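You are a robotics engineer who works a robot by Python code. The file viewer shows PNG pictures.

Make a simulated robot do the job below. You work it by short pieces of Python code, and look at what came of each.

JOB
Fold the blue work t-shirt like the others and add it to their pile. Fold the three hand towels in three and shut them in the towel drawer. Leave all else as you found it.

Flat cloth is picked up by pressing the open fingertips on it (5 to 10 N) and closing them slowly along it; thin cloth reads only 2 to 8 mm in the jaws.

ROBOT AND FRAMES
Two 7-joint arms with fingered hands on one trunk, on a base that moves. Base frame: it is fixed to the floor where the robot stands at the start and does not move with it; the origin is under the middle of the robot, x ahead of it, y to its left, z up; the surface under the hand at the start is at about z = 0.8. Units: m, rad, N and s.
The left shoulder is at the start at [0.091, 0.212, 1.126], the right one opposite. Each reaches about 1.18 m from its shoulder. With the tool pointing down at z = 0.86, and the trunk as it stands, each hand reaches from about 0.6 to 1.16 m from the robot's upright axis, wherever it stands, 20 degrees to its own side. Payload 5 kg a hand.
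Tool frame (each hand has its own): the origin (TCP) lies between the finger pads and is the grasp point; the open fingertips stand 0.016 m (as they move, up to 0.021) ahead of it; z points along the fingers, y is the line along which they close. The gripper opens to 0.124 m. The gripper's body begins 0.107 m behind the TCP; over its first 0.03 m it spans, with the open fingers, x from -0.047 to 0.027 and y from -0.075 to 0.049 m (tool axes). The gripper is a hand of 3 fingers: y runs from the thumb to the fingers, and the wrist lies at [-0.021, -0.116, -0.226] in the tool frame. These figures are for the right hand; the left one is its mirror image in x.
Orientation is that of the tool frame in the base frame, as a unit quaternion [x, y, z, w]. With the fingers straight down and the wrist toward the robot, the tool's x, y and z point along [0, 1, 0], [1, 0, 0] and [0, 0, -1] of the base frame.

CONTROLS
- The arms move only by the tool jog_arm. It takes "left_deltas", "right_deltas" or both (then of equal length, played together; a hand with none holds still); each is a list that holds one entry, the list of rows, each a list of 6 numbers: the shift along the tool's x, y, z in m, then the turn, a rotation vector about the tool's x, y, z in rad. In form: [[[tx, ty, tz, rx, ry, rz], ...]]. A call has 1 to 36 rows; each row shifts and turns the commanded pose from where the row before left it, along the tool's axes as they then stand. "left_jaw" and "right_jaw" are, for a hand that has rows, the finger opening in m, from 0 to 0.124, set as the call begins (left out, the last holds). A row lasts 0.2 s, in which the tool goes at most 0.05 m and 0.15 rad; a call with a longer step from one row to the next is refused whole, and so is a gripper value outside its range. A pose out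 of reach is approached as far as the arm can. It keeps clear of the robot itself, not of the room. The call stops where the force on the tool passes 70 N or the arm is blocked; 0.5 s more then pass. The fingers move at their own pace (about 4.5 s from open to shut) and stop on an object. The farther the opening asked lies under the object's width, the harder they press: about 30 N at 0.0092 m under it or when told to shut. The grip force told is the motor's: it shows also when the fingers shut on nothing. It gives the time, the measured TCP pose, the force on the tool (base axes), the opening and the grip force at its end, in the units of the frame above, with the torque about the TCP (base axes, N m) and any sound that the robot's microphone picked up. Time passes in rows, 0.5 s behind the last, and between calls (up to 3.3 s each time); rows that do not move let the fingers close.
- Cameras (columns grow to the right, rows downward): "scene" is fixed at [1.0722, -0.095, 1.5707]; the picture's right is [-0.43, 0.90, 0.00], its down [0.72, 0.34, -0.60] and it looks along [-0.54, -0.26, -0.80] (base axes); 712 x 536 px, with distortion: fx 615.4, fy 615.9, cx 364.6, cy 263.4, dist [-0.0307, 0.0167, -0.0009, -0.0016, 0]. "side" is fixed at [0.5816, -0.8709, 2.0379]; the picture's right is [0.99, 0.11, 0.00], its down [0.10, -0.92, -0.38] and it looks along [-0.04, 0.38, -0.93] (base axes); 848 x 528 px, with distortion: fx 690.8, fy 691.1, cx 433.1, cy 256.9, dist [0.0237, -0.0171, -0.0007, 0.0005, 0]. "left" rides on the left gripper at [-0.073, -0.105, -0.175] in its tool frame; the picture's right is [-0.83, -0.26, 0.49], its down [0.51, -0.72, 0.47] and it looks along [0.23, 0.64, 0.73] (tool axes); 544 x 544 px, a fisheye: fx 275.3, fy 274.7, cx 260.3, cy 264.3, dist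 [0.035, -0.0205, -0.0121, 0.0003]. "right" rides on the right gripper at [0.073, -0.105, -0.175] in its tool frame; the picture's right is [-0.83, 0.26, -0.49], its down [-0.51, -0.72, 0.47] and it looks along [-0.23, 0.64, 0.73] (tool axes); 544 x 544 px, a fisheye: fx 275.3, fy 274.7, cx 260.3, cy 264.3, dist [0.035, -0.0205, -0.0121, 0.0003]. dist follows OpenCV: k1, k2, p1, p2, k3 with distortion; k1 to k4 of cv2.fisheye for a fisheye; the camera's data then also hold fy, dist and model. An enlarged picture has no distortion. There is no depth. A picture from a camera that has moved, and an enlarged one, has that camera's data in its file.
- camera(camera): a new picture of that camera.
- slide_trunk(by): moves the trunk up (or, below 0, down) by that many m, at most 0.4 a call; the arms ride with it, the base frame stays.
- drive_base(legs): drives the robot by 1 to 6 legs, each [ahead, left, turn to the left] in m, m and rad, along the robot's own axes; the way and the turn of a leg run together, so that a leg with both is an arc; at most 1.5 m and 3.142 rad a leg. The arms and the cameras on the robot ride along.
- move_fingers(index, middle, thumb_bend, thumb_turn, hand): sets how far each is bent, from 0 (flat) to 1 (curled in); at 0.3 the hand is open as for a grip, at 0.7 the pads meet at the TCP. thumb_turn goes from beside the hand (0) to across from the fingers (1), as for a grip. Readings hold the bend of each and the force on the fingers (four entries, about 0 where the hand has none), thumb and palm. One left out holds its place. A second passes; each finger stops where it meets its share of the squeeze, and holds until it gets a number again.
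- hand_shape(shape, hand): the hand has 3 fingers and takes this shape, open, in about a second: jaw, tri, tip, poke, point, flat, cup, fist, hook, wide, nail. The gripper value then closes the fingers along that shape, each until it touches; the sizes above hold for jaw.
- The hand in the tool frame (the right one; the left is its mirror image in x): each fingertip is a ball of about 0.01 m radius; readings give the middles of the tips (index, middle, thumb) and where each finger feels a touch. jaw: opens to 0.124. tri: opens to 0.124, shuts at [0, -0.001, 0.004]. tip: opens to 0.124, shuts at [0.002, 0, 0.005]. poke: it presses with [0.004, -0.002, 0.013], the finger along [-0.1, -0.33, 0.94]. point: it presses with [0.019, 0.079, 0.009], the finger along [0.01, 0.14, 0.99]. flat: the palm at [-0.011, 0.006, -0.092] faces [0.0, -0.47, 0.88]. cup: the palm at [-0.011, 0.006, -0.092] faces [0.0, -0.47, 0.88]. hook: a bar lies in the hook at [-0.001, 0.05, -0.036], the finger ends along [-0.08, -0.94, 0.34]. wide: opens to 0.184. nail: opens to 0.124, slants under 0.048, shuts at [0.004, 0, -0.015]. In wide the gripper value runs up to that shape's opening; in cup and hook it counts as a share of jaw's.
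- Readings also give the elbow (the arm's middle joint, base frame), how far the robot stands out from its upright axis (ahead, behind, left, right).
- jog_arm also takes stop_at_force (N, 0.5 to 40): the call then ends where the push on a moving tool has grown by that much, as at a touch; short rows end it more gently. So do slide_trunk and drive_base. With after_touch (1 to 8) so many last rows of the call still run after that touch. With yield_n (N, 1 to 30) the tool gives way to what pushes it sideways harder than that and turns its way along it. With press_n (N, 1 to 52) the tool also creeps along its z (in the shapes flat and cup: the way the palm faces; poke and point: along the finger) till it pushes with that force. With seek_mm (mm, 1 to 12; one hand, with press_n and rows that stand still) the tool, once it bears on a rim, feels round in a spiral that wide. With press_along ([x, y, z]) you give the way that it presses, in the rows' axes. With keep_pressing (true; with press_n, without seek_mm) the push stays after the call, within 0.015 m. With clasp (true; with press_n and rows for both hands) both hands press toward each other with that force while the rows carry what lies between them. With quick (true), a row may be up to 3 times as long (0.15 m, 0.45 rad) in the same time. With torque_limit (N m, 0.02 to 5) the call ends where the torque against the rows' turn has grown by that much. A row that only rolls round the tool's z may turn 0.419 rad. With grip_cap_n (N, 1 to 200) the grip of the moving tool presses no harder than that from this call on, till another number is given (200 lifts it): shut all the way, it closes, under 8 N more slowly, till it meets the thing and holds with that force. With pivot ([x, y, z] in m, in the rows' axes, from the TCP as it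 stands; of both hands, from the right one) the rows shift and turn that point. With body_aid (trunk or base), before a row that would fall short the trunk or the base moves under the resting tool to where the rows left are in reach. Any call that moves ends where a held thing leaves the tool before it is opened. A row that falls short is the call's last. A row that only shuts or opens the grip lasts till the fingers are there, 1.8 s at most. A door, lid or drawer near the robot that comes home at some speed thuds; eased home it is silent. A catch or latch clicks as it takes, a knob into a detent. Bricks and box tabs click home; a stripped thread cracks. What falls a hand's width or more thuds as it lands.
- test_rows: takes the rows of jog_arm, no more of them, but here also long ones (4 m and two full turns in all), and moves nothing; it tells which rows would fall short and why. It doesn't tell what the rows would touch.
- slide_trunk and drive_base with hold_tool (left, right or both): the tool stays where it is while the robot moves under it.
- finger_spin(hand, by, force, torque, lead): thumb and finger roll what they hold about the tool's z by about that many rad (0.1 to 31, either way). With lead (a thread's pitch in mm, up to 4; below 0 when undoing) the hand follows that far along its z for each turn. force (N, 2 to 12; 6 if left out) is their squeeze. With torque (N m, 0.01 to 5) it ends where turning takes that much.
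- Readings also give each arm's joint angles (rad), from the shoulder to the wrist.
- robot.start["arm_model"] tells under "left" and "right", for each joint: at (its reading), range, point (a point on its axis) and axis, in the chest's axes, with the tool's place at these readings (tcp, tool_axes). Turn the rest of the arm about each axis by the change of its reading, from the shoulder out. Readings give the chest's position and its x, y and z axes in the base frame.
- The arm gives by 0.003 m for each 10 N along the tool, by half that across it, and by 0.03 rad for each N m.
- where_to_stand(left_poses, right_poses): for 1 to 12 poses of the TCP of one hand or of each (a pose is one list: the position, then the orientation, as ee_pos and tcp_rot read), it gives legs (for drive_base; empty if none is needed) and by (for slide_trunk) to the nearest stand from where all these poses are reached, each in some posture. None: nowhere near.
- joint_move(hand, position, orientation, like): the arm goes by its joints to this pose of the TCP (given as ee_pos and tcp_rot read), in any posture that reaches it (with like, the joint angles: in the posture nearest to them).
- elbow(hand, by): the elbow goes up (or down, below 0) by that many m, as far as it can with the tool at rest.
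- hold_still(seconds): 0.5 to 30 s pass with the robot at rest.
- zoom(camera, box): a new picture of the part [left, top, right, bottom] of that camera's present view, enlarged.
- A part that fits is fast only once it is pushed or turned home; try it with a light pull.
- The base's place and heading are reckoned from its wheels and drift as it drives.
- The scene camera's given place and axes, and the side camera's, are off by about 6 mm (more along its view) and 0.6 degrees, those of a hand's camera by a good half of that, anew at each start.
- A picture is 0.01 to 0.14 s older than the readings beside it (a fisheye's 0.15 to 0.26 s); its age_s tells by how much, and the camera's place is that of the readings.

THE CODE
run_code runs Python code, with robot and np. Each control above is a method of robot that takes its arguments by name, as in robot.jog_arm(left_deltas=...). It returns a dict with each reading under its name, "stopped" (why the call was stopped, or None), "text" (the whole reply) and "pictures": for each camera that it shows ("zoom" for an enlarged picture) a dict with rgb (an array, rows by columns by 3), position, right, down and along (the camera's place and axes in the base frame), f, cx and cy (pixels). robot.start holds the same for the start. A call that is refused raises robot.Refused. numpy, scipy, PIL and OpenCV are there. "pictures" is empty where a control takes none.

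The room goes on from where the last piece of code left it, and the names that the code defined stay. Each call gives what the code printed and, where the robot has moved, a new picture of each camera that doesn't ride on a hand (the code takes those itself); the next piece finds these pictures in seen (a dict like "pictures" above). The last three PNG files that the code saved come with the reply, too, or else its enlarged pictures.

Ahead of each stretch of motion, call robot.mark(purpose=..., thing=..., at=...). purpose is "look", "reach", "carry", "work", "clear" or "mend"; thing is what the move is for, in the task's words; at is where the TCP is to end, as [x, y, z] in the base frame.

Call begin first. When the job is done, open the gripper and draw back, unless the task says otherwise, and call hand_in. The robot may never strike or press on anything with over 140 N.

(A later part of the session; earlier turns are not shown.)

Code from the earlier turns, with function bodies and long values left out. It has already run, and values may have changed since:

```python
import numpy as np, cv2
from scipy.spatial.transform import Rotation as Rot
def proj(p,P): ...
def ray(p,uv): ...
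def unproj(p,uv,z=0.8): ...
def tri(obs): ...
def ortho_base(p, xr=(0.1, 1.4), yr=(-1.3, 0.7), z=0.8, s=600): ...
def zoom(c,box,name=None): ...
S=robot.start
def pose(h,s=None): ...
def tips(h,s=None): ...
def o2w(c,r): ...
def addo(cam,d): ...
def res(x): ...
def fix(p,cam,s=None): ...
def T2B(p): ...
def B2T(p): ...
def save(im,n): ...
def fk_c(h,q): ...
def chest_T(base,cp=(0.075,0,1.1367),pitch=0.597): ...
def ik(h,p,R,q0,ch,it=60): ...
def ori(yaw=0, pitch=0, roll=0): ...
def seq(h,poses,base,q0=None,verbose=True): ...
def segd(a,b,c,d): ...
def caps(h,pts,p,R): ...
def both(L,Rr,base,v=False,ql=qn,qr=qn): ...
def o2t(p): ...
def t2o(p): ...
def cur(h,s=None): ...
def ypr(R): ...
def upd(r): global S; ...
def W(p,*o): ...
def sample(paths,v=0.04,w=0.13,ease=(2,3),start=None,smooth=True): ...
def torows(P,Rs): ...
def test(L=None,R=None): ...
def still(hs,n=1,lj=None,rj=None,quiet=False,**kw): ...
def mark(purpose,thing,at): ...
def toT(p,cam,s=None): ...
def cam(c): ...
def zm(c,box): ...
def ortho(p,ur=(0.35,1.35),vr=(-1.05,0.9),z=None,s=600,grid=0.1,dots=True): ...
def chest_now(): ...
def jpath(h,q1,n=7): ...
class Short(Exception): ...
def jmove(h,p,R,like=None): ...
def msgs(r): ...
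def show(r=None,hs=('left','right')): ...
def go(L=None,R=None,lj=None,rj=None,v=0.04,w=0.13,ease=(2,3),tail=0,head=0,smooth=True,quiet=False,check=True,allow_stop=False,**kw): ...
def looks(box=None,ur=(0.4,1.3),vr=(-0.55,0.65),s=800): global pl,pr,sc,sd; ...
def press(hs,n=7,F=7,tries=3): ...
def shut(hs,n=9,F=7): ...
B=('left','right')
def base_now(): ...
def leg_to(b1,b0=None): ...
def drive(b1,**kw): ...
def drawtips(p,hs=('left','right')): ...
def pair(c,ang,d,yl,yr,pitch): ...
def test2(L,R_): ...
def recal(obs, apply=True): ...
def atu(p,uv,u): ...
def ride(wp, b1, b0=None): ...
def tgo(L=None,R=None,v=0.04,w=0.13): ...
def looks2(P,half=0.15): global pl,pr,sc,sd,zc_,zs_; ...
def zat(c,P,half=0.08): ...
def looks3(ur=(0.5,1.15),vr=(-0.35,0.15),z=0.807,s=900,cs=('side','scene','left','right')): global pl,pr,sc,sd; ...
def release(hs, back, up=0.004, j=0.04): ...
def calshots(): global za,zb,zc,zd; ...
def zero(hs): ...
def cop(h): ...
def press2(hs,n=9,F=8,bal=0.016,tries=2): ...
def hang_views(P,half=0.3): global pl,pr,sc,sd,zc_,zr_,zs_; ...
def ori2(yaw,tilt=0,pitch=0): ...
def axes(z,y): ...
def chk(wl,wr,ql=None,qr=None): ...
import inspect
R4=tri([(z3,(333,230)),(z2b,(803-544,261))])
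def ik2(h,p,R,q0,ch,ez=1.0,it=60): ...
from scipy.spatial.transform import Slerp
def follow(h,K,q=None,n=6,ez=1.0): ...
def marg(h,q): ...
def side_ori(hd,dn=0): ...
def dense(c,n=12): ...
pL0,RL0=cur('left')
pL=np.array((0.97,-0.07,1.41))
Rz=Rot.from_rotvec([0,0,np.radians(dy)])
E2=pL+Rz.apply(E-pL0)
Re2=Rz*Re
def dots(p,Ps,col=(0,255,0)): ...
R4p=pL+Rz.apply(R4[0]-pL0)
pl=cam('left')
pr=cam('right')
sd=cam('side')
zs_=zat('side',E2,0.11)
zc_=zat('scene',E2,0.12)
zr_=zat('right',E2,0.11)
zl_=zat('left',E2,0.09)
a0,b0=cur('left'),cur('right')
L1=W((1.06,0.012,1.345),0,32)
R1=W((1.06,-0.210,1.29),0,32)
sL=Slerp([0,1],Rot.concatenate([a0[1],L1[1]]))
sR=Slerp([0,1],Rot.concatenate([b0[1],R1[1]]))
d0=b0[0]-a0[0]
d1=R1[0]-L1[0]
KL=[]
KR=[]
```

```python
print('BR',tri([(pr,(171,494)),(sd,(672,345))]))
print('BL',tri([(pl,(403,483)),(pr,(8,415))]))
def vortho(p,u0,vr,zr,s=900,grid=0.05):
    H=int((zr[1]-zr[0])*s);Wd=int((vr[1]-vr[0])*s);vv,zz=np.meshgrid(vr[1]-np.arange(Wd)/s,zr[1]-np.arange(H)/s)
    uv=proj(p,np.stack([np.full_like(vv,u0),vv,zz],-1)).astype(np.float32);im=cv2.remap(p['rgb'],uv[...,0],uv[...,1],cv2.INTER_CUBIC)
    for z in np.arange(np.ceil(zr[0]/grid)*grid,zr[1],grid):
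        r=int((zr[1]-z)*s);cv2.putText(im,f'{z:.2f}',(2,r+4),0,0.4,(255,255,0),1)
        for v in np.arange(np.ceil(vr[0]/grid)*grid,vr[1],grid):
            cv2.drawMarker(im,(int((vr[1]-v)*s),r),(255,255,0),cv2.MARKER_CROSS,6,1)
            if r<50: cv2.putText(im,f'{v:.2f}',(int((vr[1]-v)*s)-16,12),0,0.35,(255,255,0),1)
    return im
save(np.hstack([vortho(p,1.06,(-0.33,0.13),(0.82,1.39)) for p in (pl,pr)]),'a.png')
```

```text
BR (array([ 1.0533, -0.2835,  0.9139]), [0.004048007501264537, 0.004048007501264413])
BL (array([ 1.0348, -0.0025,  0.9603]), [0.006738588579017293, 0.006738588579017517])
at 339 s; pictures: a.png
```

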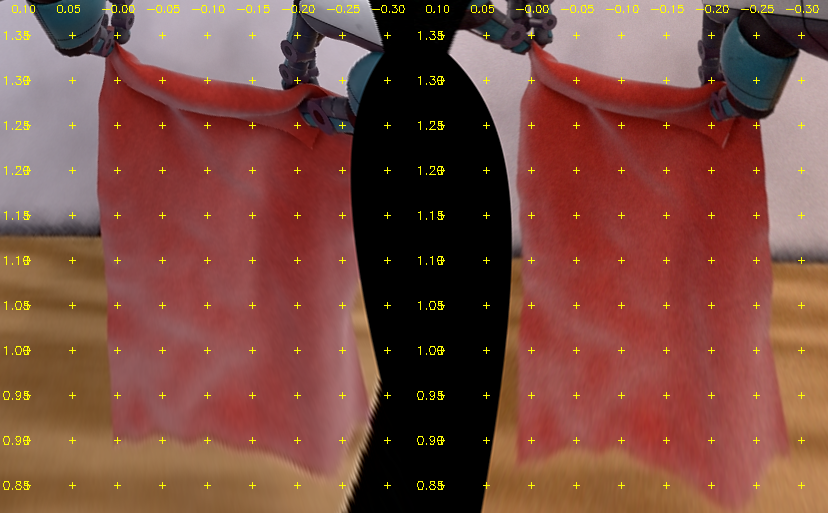

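```python
KL=[];KR=[]
for (u,z,pl_,al,pr_) in [(1.10,1.30,31,0,31),(1.082,1.25,28,3,27),(1.0,1.178,24,8,21),(0.83,1.028,14,20,6),(0.71,0.95,6,42,-12),(0.658,0.925,0,50,-22)]:
    KL.append(W((u,0.014,z),0,pl_));KR.append(W((u+0.068*np.sin(np.radians(al)),-0.211,z-0.068*np.cos(np.radians(al))),0,pr_))
    chk(KL[-1],KR[-1])
print([np.round(k[0],3) for k in KR])
mark('carry','red hand towel',KR[-1][0])
go(KL,KR,v=0.03,w=0.1)
looks3((0.55,1.2),(-0.35,0.12),cs=('side','scene'))
zr_=zat('right',cur('right')[0],0.1);zl_=zat('left',cur('right')[0],0.1);save(np.hstack([zl_['rgb'],zr_['rgb']]),'c.png')
```

```text
L [ 2.18  0.49 -0.83  1.21  0.54 -1.3   0.58] 0.000 R [ 2.23  0.21 -1.06  1.05  0.65 -1.06  0.66] 0.000 clear 0.054 elbows [0.61 0.25 1.16] [ 0.55 -0.44  1.17]
L [ 2.15  0.55 -0.89  1.31  0.59 -1.33  0.66] 0.000 R [ 2.19  0.25 -1.1   1.12  0.69 -1.1   0.69] 0.000 clear 0.052 elbows [0.61 0.28 1.14] [ 0.54 -0.46  1.15]
L [ 2.12  0.72 -1.04  1.62  0.69 -1.41  0.87] 0.000 R [ 2.13  0.39 -1.18  1.4   0.73 -1.23  0.83] 0.000 clear 0.050 elbows [0.57 0.35 1.13] [ 0.52 -0.52  1.12]
L [ 2.08  0.95 -1.25  2.09  0.81 -1.51  1.21] 0.000 R [ 2.09  0.58 -1.36  1.8   0.89 -1.37  1.07] 0.000 clear 0.051 elbows [0.51 0.44 1.11] [ 0.47 -0.59  1.1 ]
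L [ 2.07  1.04 -1.36  2.34  0.88 -1.58  1.4 ] 0.000 R [ 2.13  0.62 -1.48  1.87  1.17 -1.45  1.11] 0.000 clear 0.081 elbows [0.48 0.47 1.11] [ 0.46 -0.61  1.11]
L [ 2.09  1.05 -1.42  2.41  0.97 -1.6   1.46] 0.000 R [ 2.15  0.63 -1.53  1.88  1.33 -1.48  1.11] 0.000 clear 0.089 elbows [0.48 0.47 1.11] [ 0.46 -0.61  1.12]
[array([ 1.1  , -0.211,  1.232]), array([ 1.086, -0.211,  1.182]), array([ 1.009, -0.211,  1.111]), array([ 0.853, -0.211,  0.964]), array([ 0.756, -0.211,  0.899]), array([ 0.71 , -0.211,  0.881])]
rows 25
stopped: None | t 344.5 | []
  left [0.657 0.015 0.925] [0.2 0.1 0.2] F [ 0.7  0.3 -0.3] w 0.0 g 30.0 ff [0.1, 0.0, 0.0, 0.1, 0.0, 0.1] q [ 1.64  0.95 -0.91  2.41  0.86 -1.83  1.29]
  right [ 0.711 -0.211  0.882] [  0.1 -21.9   0.1] F [0.2 0.9 0.2] w 0.0 g 29.9 ff [0.0, 0.0, 0.1, 0.0, 0.0, 0.0] q [ 2.46  0.58 -1.92  1.88  1.51 -1.21  1.15]
at 345 s; pictures: scene, side, a.png, b.png, c.png
```

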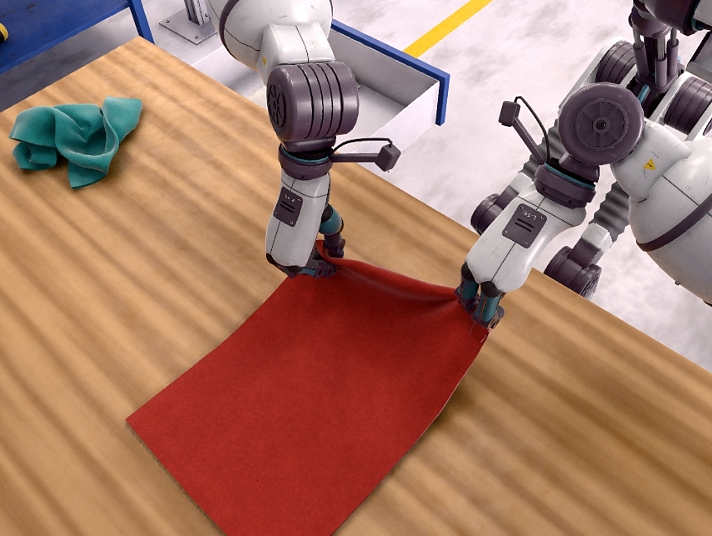

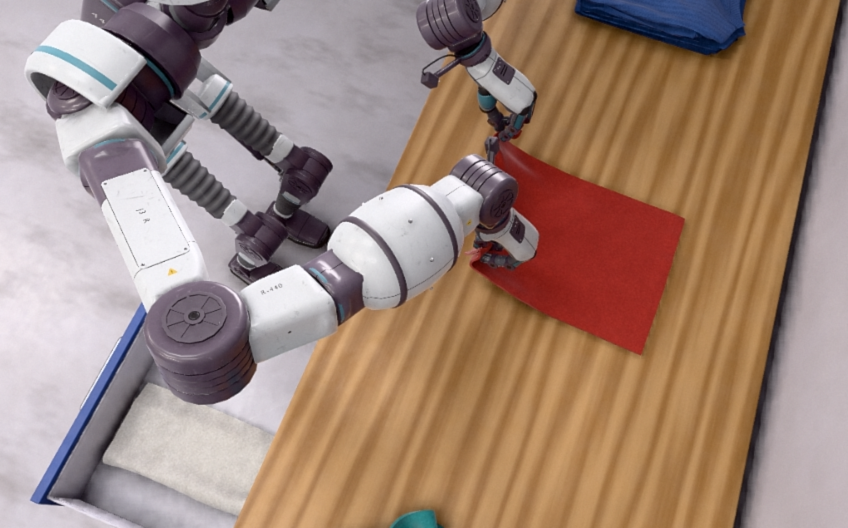

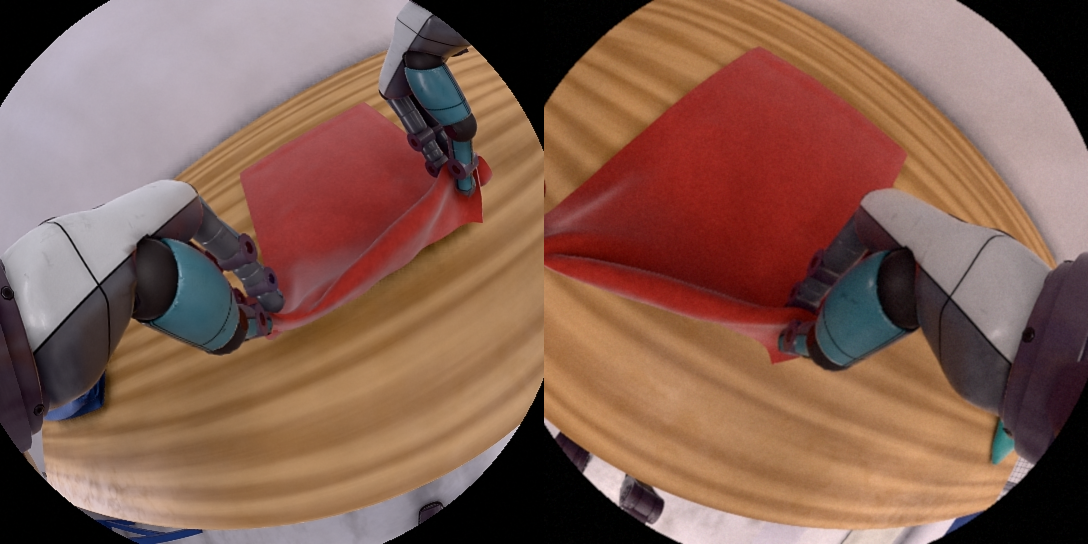

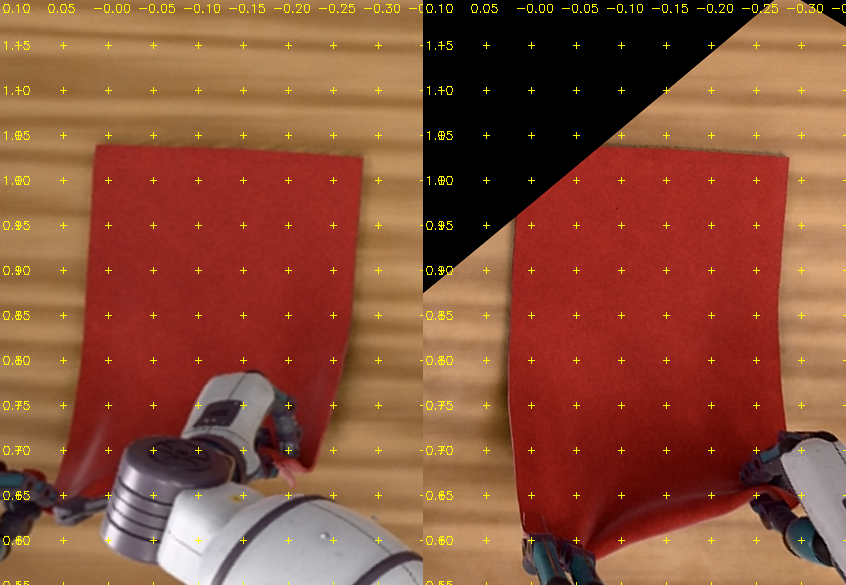

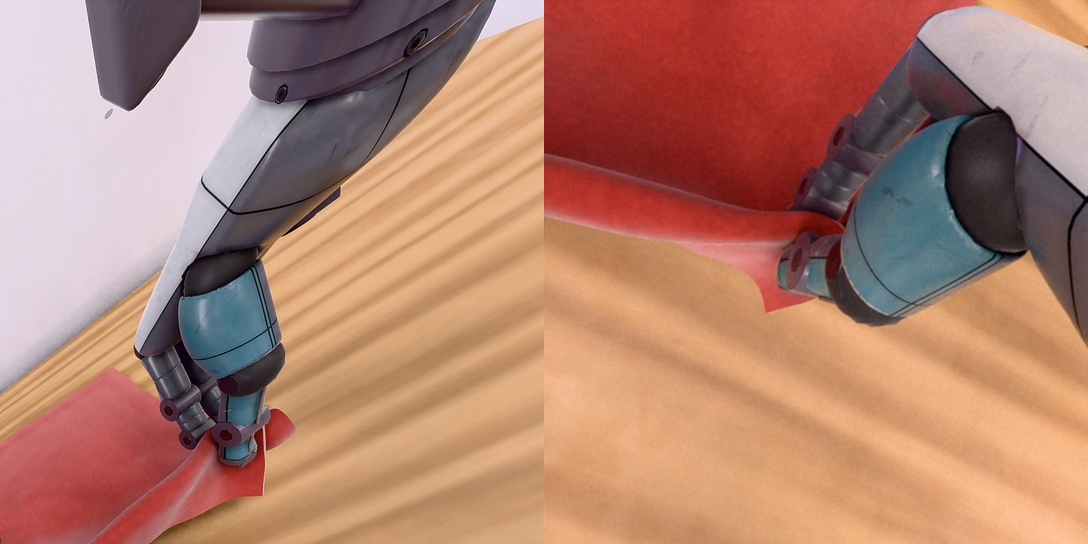

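```python
print(tri([(zl_,(263,495)),(zr_,(766-544,313))]))
print('hem crest',tri([(zl_,(290,425)),(sd,(471,255))]))
for u in (0.62,0.59,0.57):
    chk(W((0.655,0.015,0.88),0,0),W((u,-0.238,0.82),0,1))
print(tgo(None,[W((0.71,-0.215,0.83),0,-5),W((0.66,-0.22,0.82),0,1),W((0.585,-0.238,0.82),0,1)]))
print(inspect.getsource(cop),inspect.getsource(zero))
```

```text
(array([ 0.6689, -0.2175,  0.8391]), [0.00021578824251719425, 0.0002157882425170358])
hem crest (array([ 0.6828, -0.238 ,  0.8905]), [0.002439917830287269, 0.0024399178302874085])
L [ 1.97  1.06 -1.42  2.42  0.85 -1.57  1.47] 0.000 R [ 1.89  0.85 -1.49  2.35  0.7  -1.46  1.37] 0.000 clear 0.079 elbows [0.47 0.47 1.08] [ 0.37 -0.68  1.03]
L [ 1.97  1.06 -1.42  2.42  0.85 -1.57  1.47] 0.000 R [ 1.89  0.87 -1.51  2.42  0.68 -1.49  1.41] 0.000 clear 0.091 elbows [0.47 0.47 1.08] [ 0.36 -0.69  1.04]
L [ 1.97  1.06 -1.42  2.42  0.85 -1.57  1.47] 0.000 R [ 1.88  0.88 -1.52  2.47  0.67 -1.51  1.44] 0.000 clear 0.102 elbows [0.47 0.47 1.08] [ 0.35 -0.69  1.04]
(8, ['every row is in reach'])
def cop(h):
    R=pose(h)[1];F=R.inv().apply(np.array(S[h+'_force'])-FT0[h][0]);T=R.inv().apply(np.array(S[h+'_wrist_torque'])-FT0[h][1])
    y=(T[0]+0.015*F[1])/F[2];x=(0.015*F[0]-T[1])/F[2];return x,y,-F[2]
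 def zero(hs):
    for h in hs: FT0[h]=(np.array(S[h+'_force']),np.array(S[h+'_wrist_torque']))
at 345 s; pictures: scene, side
```

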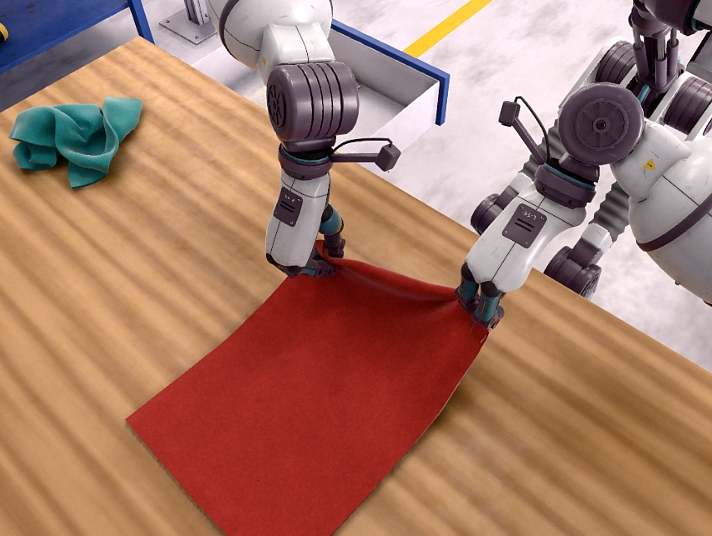

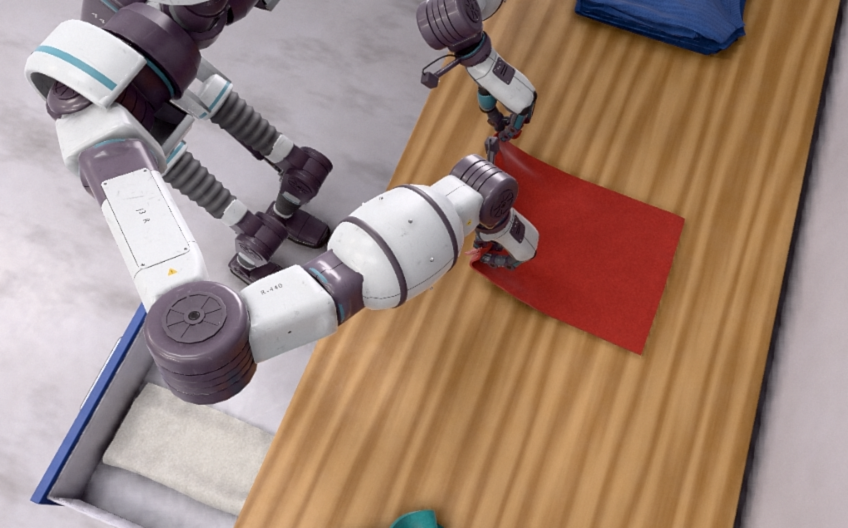

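```python
mark('carry','red hand towel',(0.70,-0.218,0.826))
go([W((0.648,0.010,0.868),0,0)],[W((0.700,-0.218,0.826),0,-4)],v=0.02,quiet=True)
mark('reach','red hand towel',(0.64,-0.23,0.86))
go(None,[W((0.668,-0.222,0.829),0,-2),W((0.645,-0.23,0.862),0,1)],rj=0.048,v=0.006,ease=(0,2),head=1)
looks3((0.5,1.1),(-0.35,0.12),cs=('scene','right','left'))
zr_=zat('right',(0.6,-0.24,0.81),0.1);zl_=zat('left',(0.6,-0.24,0.81),0.1);save(np.hstack([zl_['rgb'],zr_['rgb']]),'c.png')
```

```text
rows 15
stopped: None | t 350.6 | []
  right [ 0.645 -0.231  0.862] [-0.1  0.6 -0. ] F [0.1 0.2 0.4] w 0.0467 g 0.0 ff [0.0, 0.0, 0.0, 0.0, 0.0, 0.1] q [ 2.47  0.75 -2.01  2.3   0.89 -1.19  1.6 ]
at 351 s; pictures: scene, side, a.png, b.png, c.png
```

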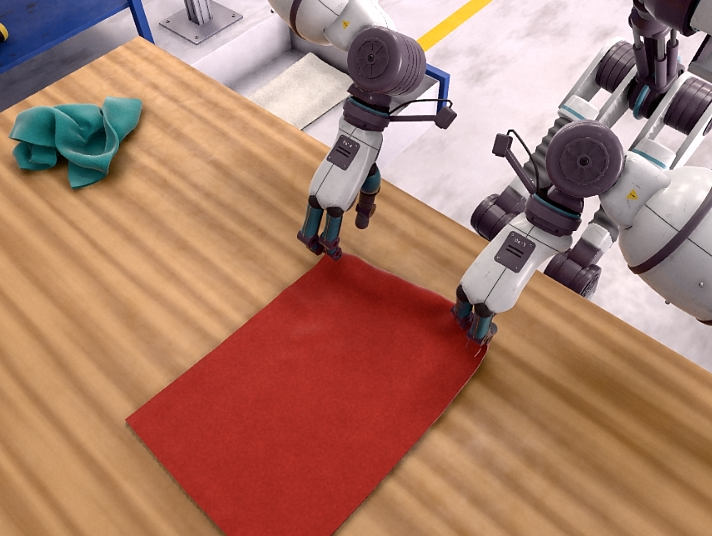

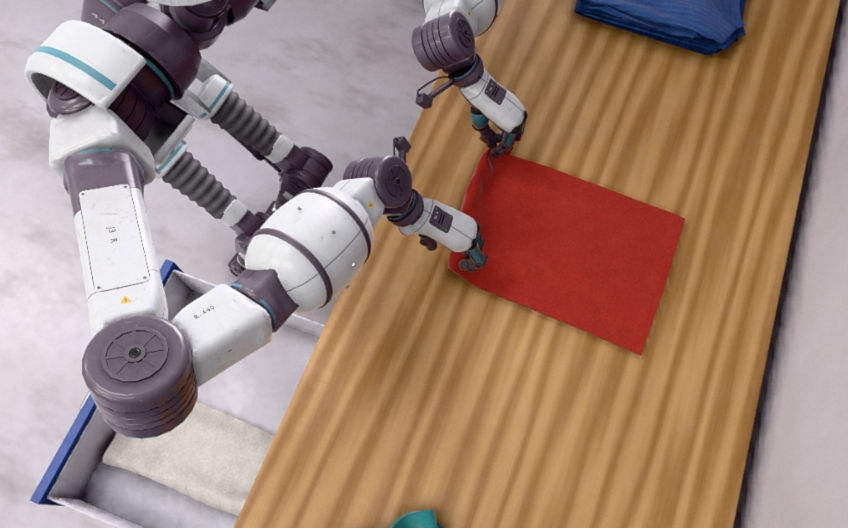

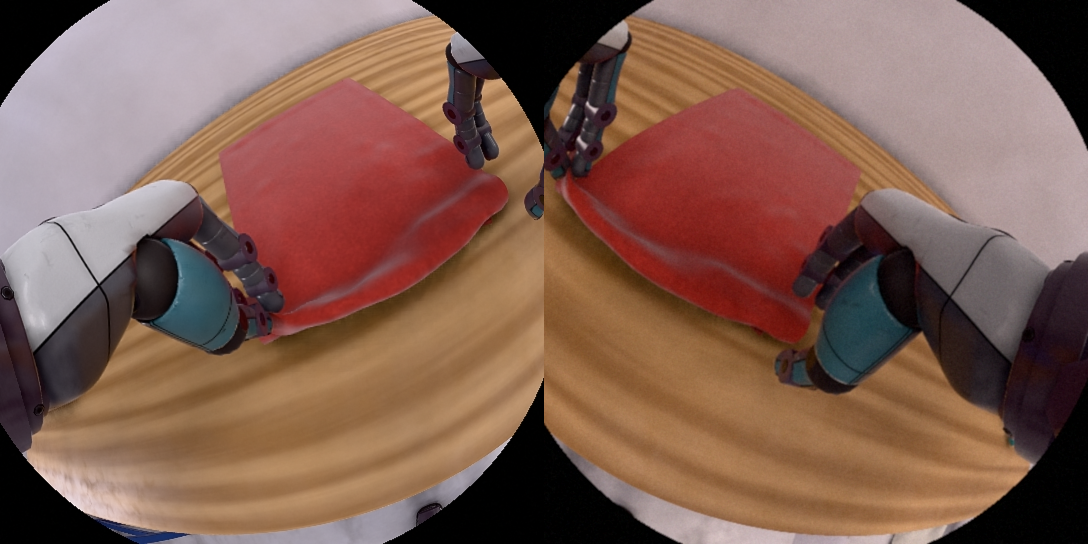

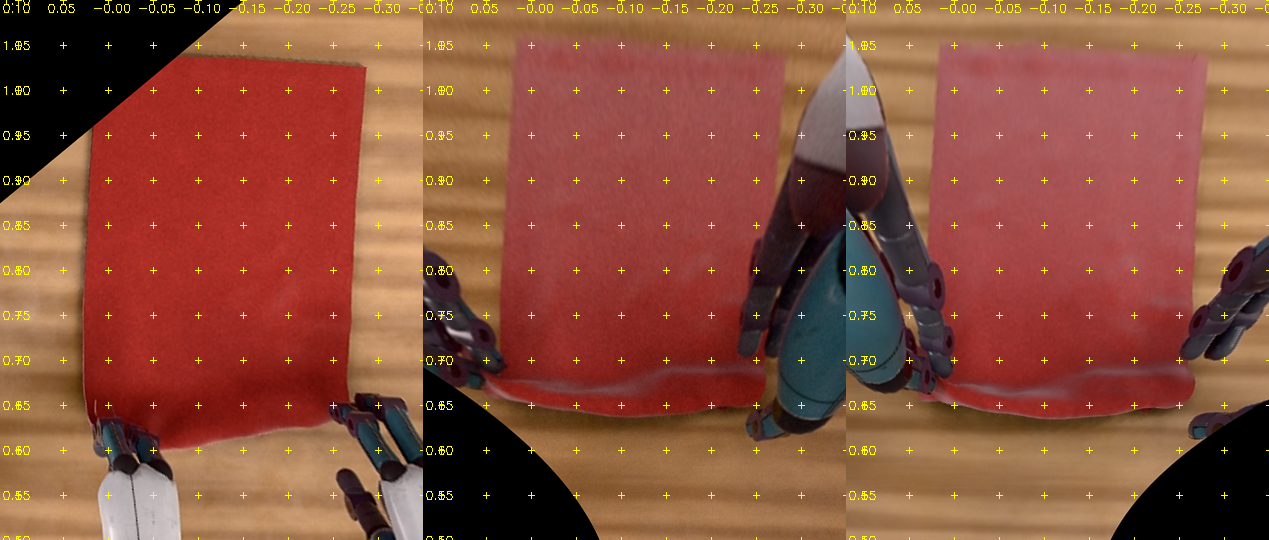

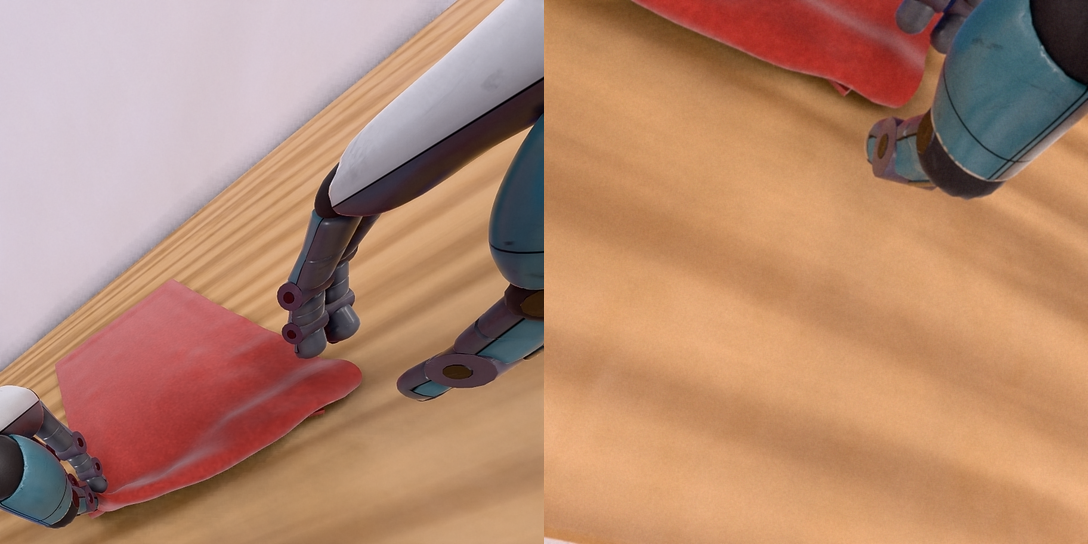

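```python
mark('mend','red hand towel',(0.63,0.012,0.835))
go([W((0.642,0.012,0.830),0,-3)],None,v=0.02,quiet=True)
release(['left'],(-0.014,0,0),0.005,0.04)
FL=np.array([1.039,0.012]);FR=np.array([1.026,-0.285])
def edge_pinch(A,Bp,side,op=0.04,ins=0.027,inside=0.003):
    # A left corner, Bp right corner; side=+1 far edge (fingers at the hem), -1 near edge (thumb at the hem)
    e=(A-Bp)/np.linalg.norm(A-Bp);n=np.array([e[1],-e[0]]);off=-side*(op/2+0.0105+inside)
    return A-e*ins+n*off,Bp+e*ins+n*off,np.degrees(np.arctan2(n[1],n[0]))
a,b,yw=edge_pinch(FL,FR,1);print(a,b,yw)
mark('reach','red hand towel',(*a,0.822))
go([W((0.635,0.012,0.875),0,0),W((0.80,0.0,0.895),-1,1),W((*a,0.845),yw,1.5)],[W((0.70,-0.235,0.885),0,1),W((0.83,-0.245,0.895),-1,1),W((*b,0.845),yw,1.5)],lj=0.04,rj=0.04,v=0.04)
looks3((0.52,1.12),(-0.35,0.1),z=0.808)
```

```text
[ 1.0044 -0.0135] [ 0.9937 -0.2566] -2.50629628198807
rows 14
stopped: None | t 357.7 | []
  left [ 1.004 -0.012  0.844] [-2.4  1.  -0.2] F [0.4 0.4 0.1] w 0.0405 g 0.1 ff [0.0, 0.0, 0.1, 0.0, 0.0, 0.1] q [ 1.75  0.61 -1.01  1.43  0.72 -1.33  0.78]
  right [ 0.994 -0.256  0.847] [-2.4  1.9 -0.1] F [-0.1  0.6  0.4] w 0.0394 g 0.1 ff [0.1, 0.0, 0.0, 0.0, 0.0, 0.0] q [ 2.3   0.39 -1.94  1.27  1.21 -0.86  1.01]
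at 358 s; pictures: scene, side, a.png, b.png
```

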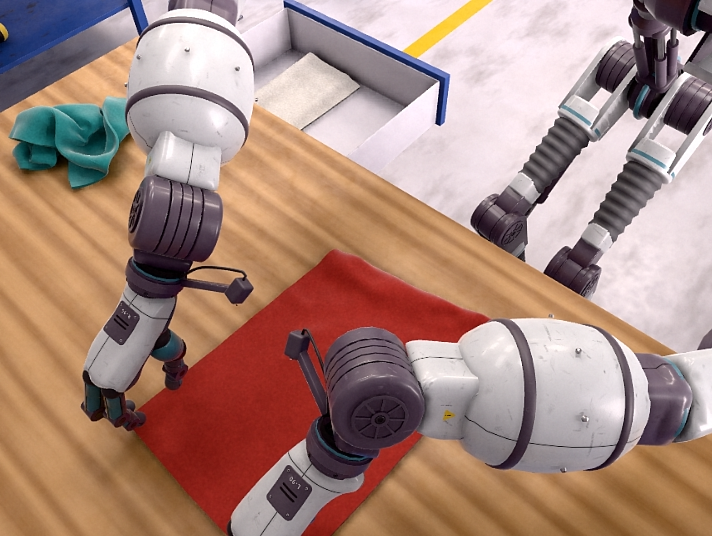

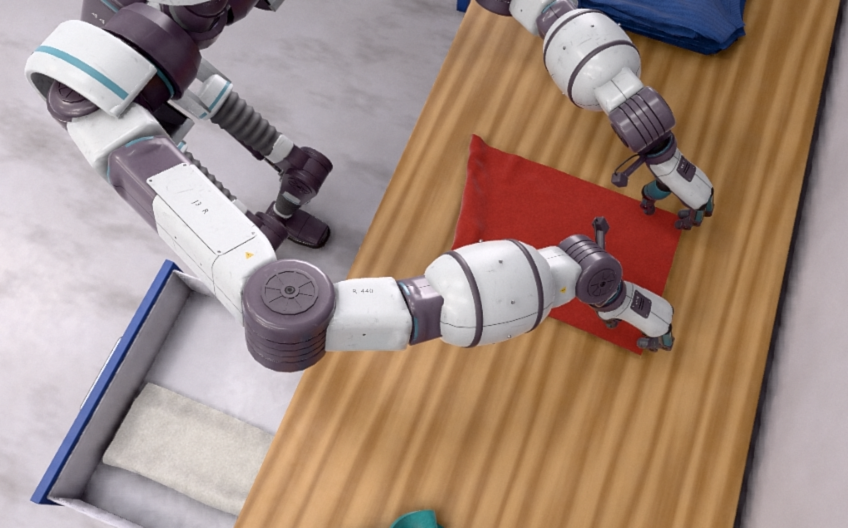

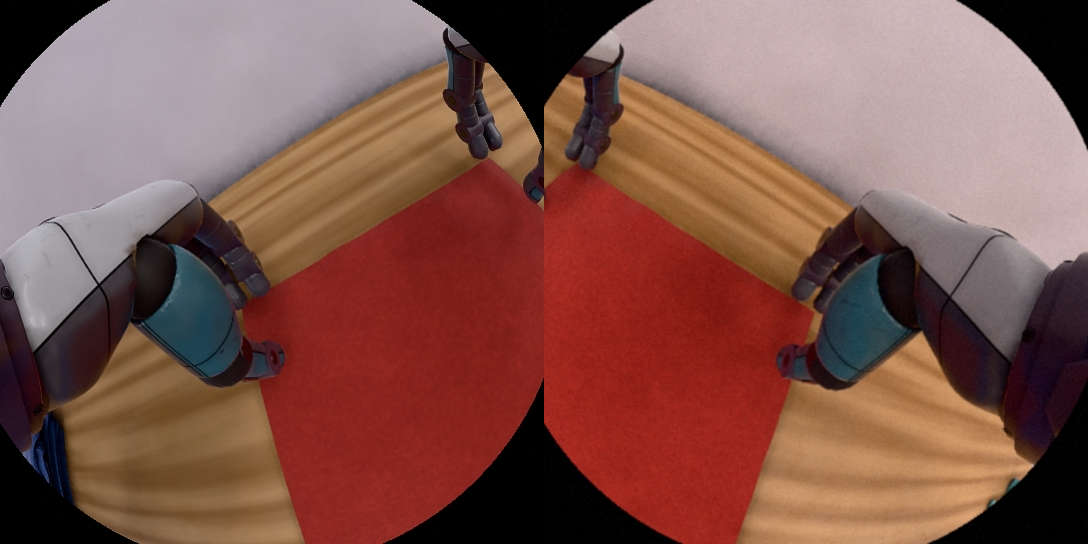

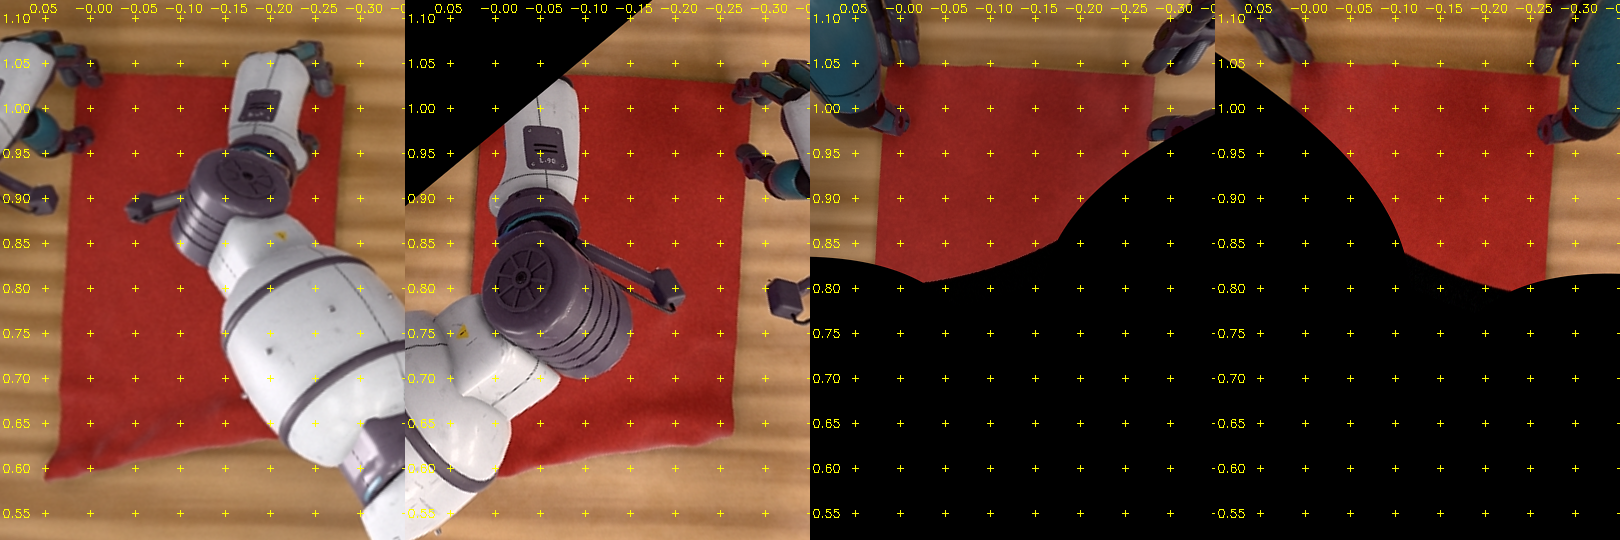

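```python
a=a+[0.007,0];b=b+[0.008,0.002]
go([W((*a,0.829),yw,1.5)],[W((*b,0.829),yw,1.5)],v=0.015,tail=2,quiet=True)
ok=press2(B);print(ok)
if ok: shut(B)
looks2((*((a+b)/2),0.82),0.16)
```

```text
stopped: None | t 361.2 | []
  left [ 1.011 -0.014  0.82 ] [-2.4  1.4  0.1] F [-1.3  0.4  8.3] w 0.0389 g 1.7 ff [0.0, 0.1, 0.0, 0.1, 0.1, 0.0] q [ 1.73  0.6  -1.03  1.4   0.7  -1.28  0.79]
  right [ 1.001 -0.254  0.82 ] [-2.4  1.4  0.2] F [ 0.4 -0.4  7.3] w 0.0397 g 0.0 ff [0.0, 0.0, 0.0, 0.0, 0.0, 0.1] q [ 2.27  0.36 -1.95  1.22  1.21 -0.83  1.  ]
  centre of pressure (x,y,F) {'left': array([-0.006, -0.024,  8.437]), 'right': array([-0.   , -0.018,  6.79 ])}
  centre of pressure (x,y,F) {'left': array([-0.006, -0.008,  8.704]), 'right': array([-0.003, -0.002,  6.991])}
True
stopped: None | t 366.7 | []
  left [ 1.011 -0.015  0.82 ] [-2.4  0.3 -0.1] F [-0.2 -1.3  6.9] w 0.003 g 30.2 ff [0.0, 0.1, 0.0, 0.0, 0.0, 0.1] q [ 1.74  0.6  -1.03  1.38  0.72 -1.29  0.78]
  right [ 1.002 -0.252  0.82 ] [-2.2  0.3  0.4] F [-0.6  2.7  6.7] w 0.0 g 30.1 ff [0.0, 0.0, 0.0, 0.0, 0.1, 0.1] q [ 2.26  0.35 -1.94  1.2   1.25 -0.84  0.96]
at 367 s; pictures: scene, side, a.png, b.png, c.png
```

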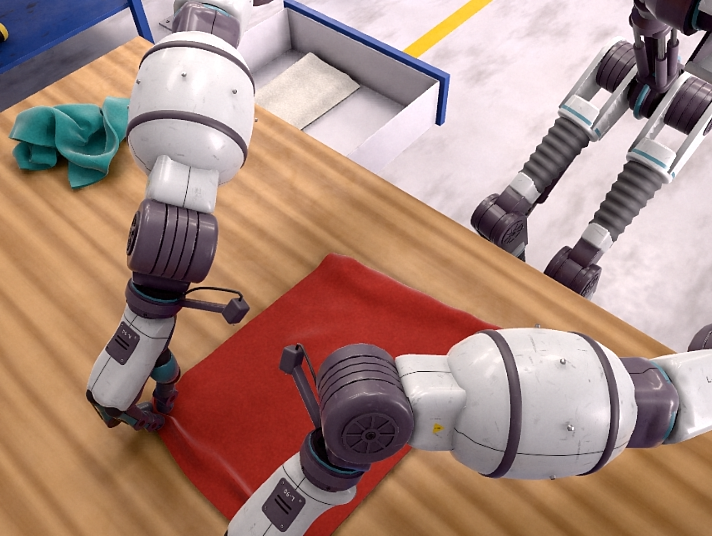

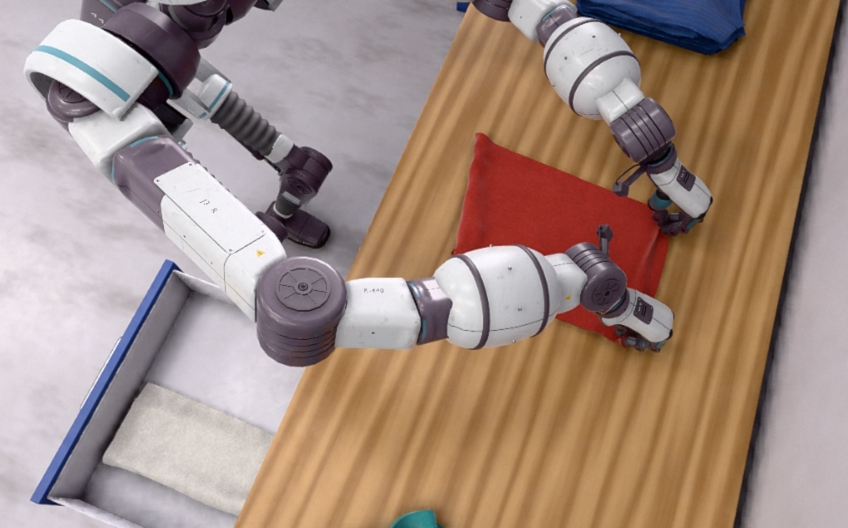

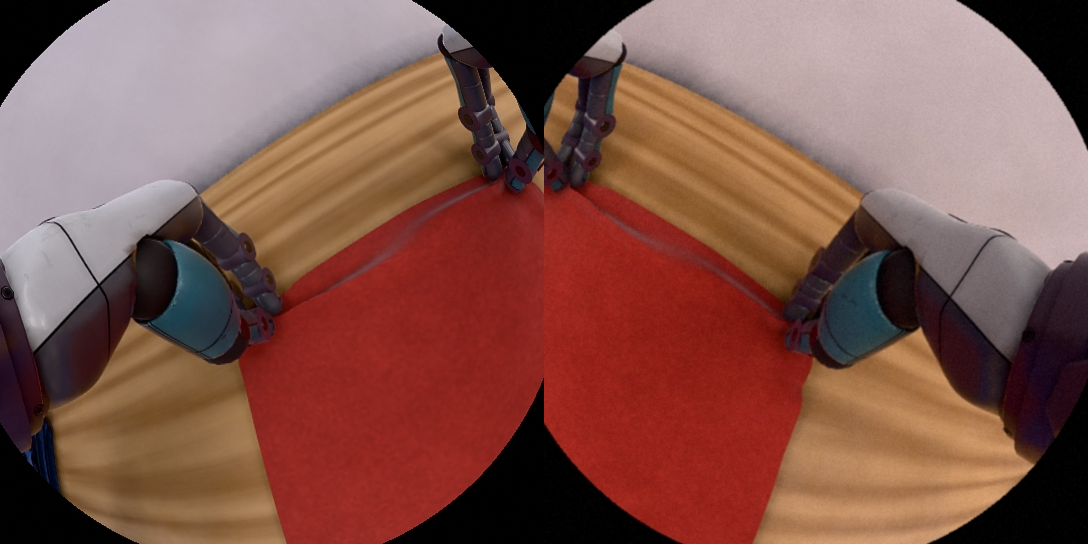

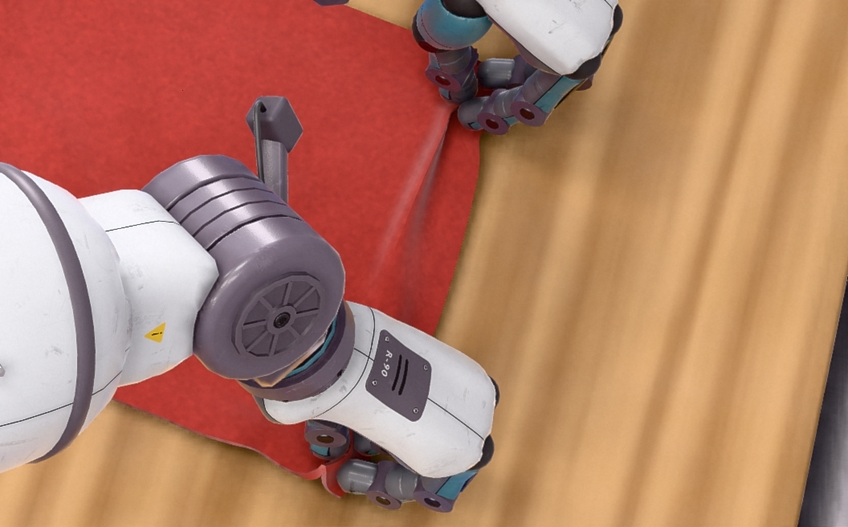

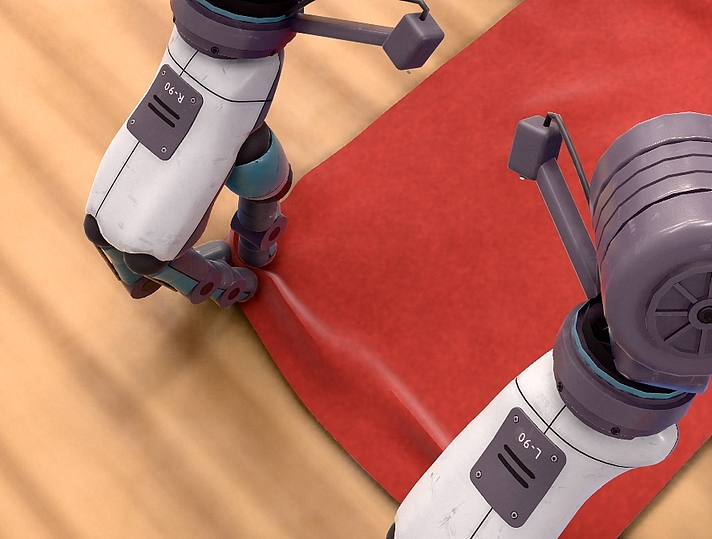

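```python
mark('mend','red hand towel',(1.112,-0.016,0.86))
go([W((1.022,-0.016,0.843),yw,4),W((1.112,-0.017,0.86),0,15)],[W((1.014,-0.253,0.843),yw,4),W((1.112,-0.254,0.86),0,15)],v=0.018)
looks3((0.55,1.2),(-0.35,0.1),z=0.808,cs=('side','scene'))
zs_=zat('side',(0.7,-0.12,0.81),0.17);zc_=zat('scene',(0.7,-0.15,0.81),0.15);save(np.hstack([zs_['rgb'],cv2.resize(zc_['rgb'],(700,zs_['rgb'].shape[0]))]),'c.png')
```

```text
rows 10
stopped: None | t 369.2 | []
  left [ 1.112 -0.016  0.855] [ 0.  14.9  0.4] F [ 0.2 -0.6 -0.1] w 0.0024 g 29.8 ff [0.1, 0.0, 0.0, 0.1, 0.0, 0.0] q [ 1.78  0.51 -1.04  1.19  0.51 -1.06  0.81]
  right [ 1.112 -0.256  0.854] [-0.5 14.5 -0.2] F [-0.1  1.1  0.4] w 0.0 g 29.7 ff [0.1, 0.0, 0.0, 0.0, 0.0, 0.0] q [ 2.22  0.23 -1.92  0.91  1.12 -0.62  0.92]
at 369 s; pictures: scene, side, a.png, b.png, c.png
```

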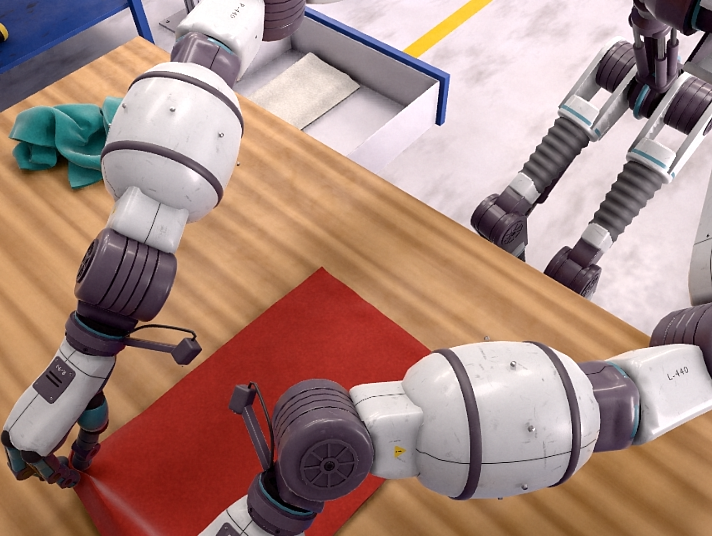

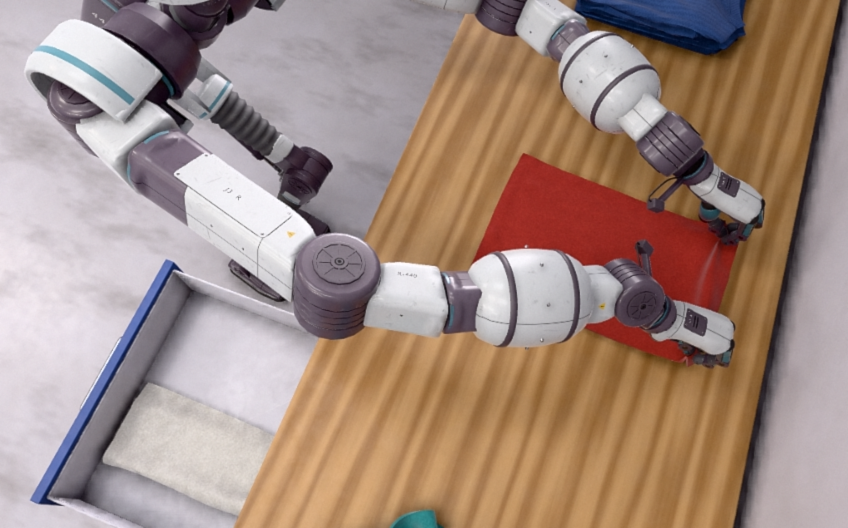

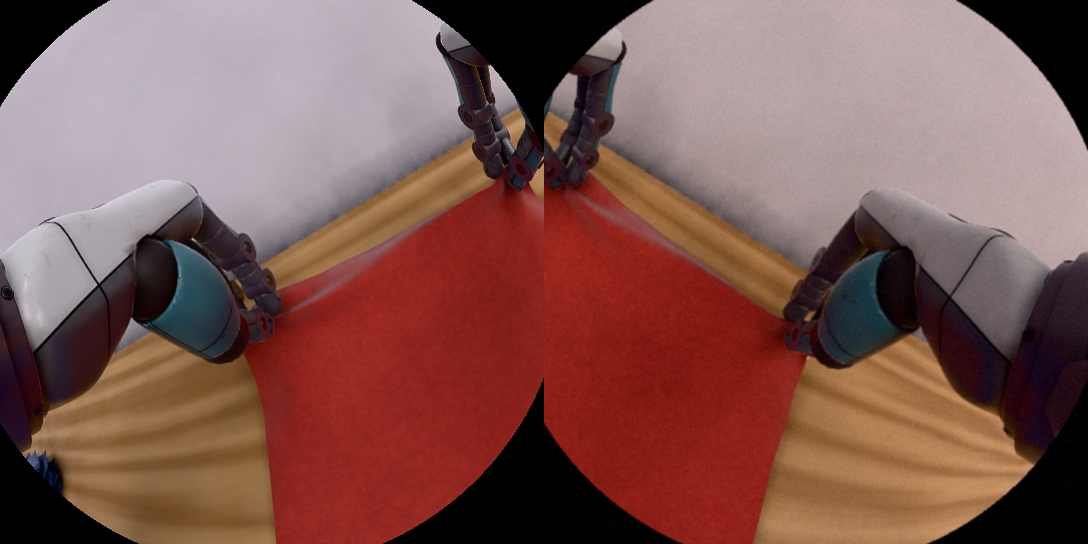

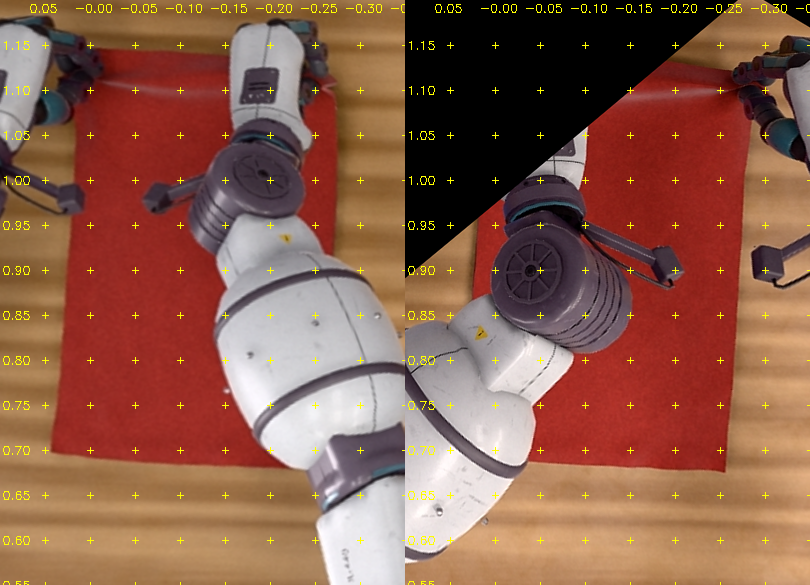

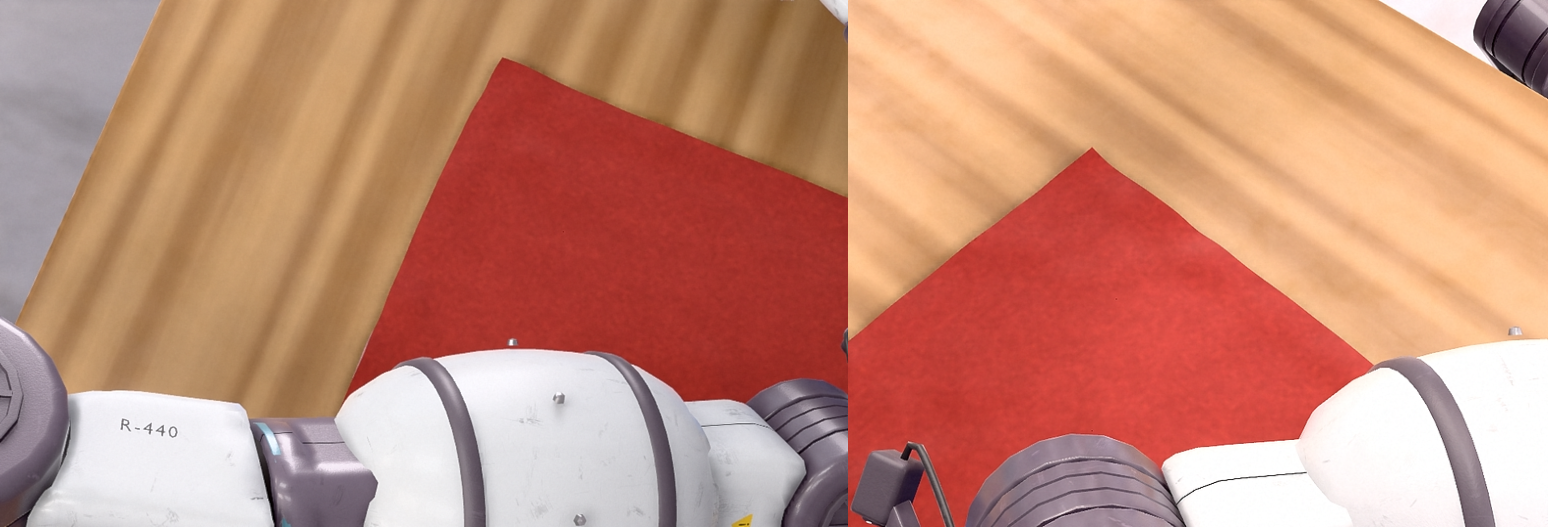

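```python
eL=np.array([0.878,0.002]);eR=np.array([0.861,-0.236]);sL_=cur('left')[0][:2];sR_=cur('right')[0][:2]
KL=[];KR=[]
for t,z,p in [(0.13,0.895,17),(0.46,0.924,21),(0.80,0.895,25),(1.0,0.835,27)]:
    KL.append(W((*(sL_+(eL-sL_)*t),z),-4*t,p));KR.append(W((*(sR_+(eR-sR_)*t),z),-4*t,p))
chk(KL[-1],KR[-1])
mark('work','red hand towel',KL[-1][0])
go(KL,KR,v=0.022)
looks3((0.6,1.15),(-0.35,0.1),z=0.812,cs=('side','scene','left','right'))
```

```text
L [ 1.43  0.87 -0.99  2.03  0.16 -1.21  1.17] 0.000 R [ 1.7   0.64 -1.3   1.92  0.17 -1.23  1.28] 0.000 clear 0.043 elbows [0.46 0.42 0.92] [ 0.41 -0.61  0.95]
rows 17
stopped: None | t 373.3 | []
  left [0.878 0.002 0.835] [-4.  26.9 -0. ] F [ 0.8 -1.1  0.2] w 0.0022 g 30.2 ff [0.0, 0.1, 0.0, 0.0, 0.0, 0.0] q [ 1.46  0.88 -1.02  2.03  0.17 -1.21  1.19]
  right [ 0.861 -0.237  0.835] [-3.5 27.3  0. ] F [-0.2  1.2  0.4] w 0.0 g 29.8 ff [0.0, 0.1, 0.1, 0.0, 0.0, 0.0] q [ 2.22  0.63 -1.95  1.92  0.26 -1.12  1.75]
at 373 s; pictures: scene, side, a.png, b.png
```

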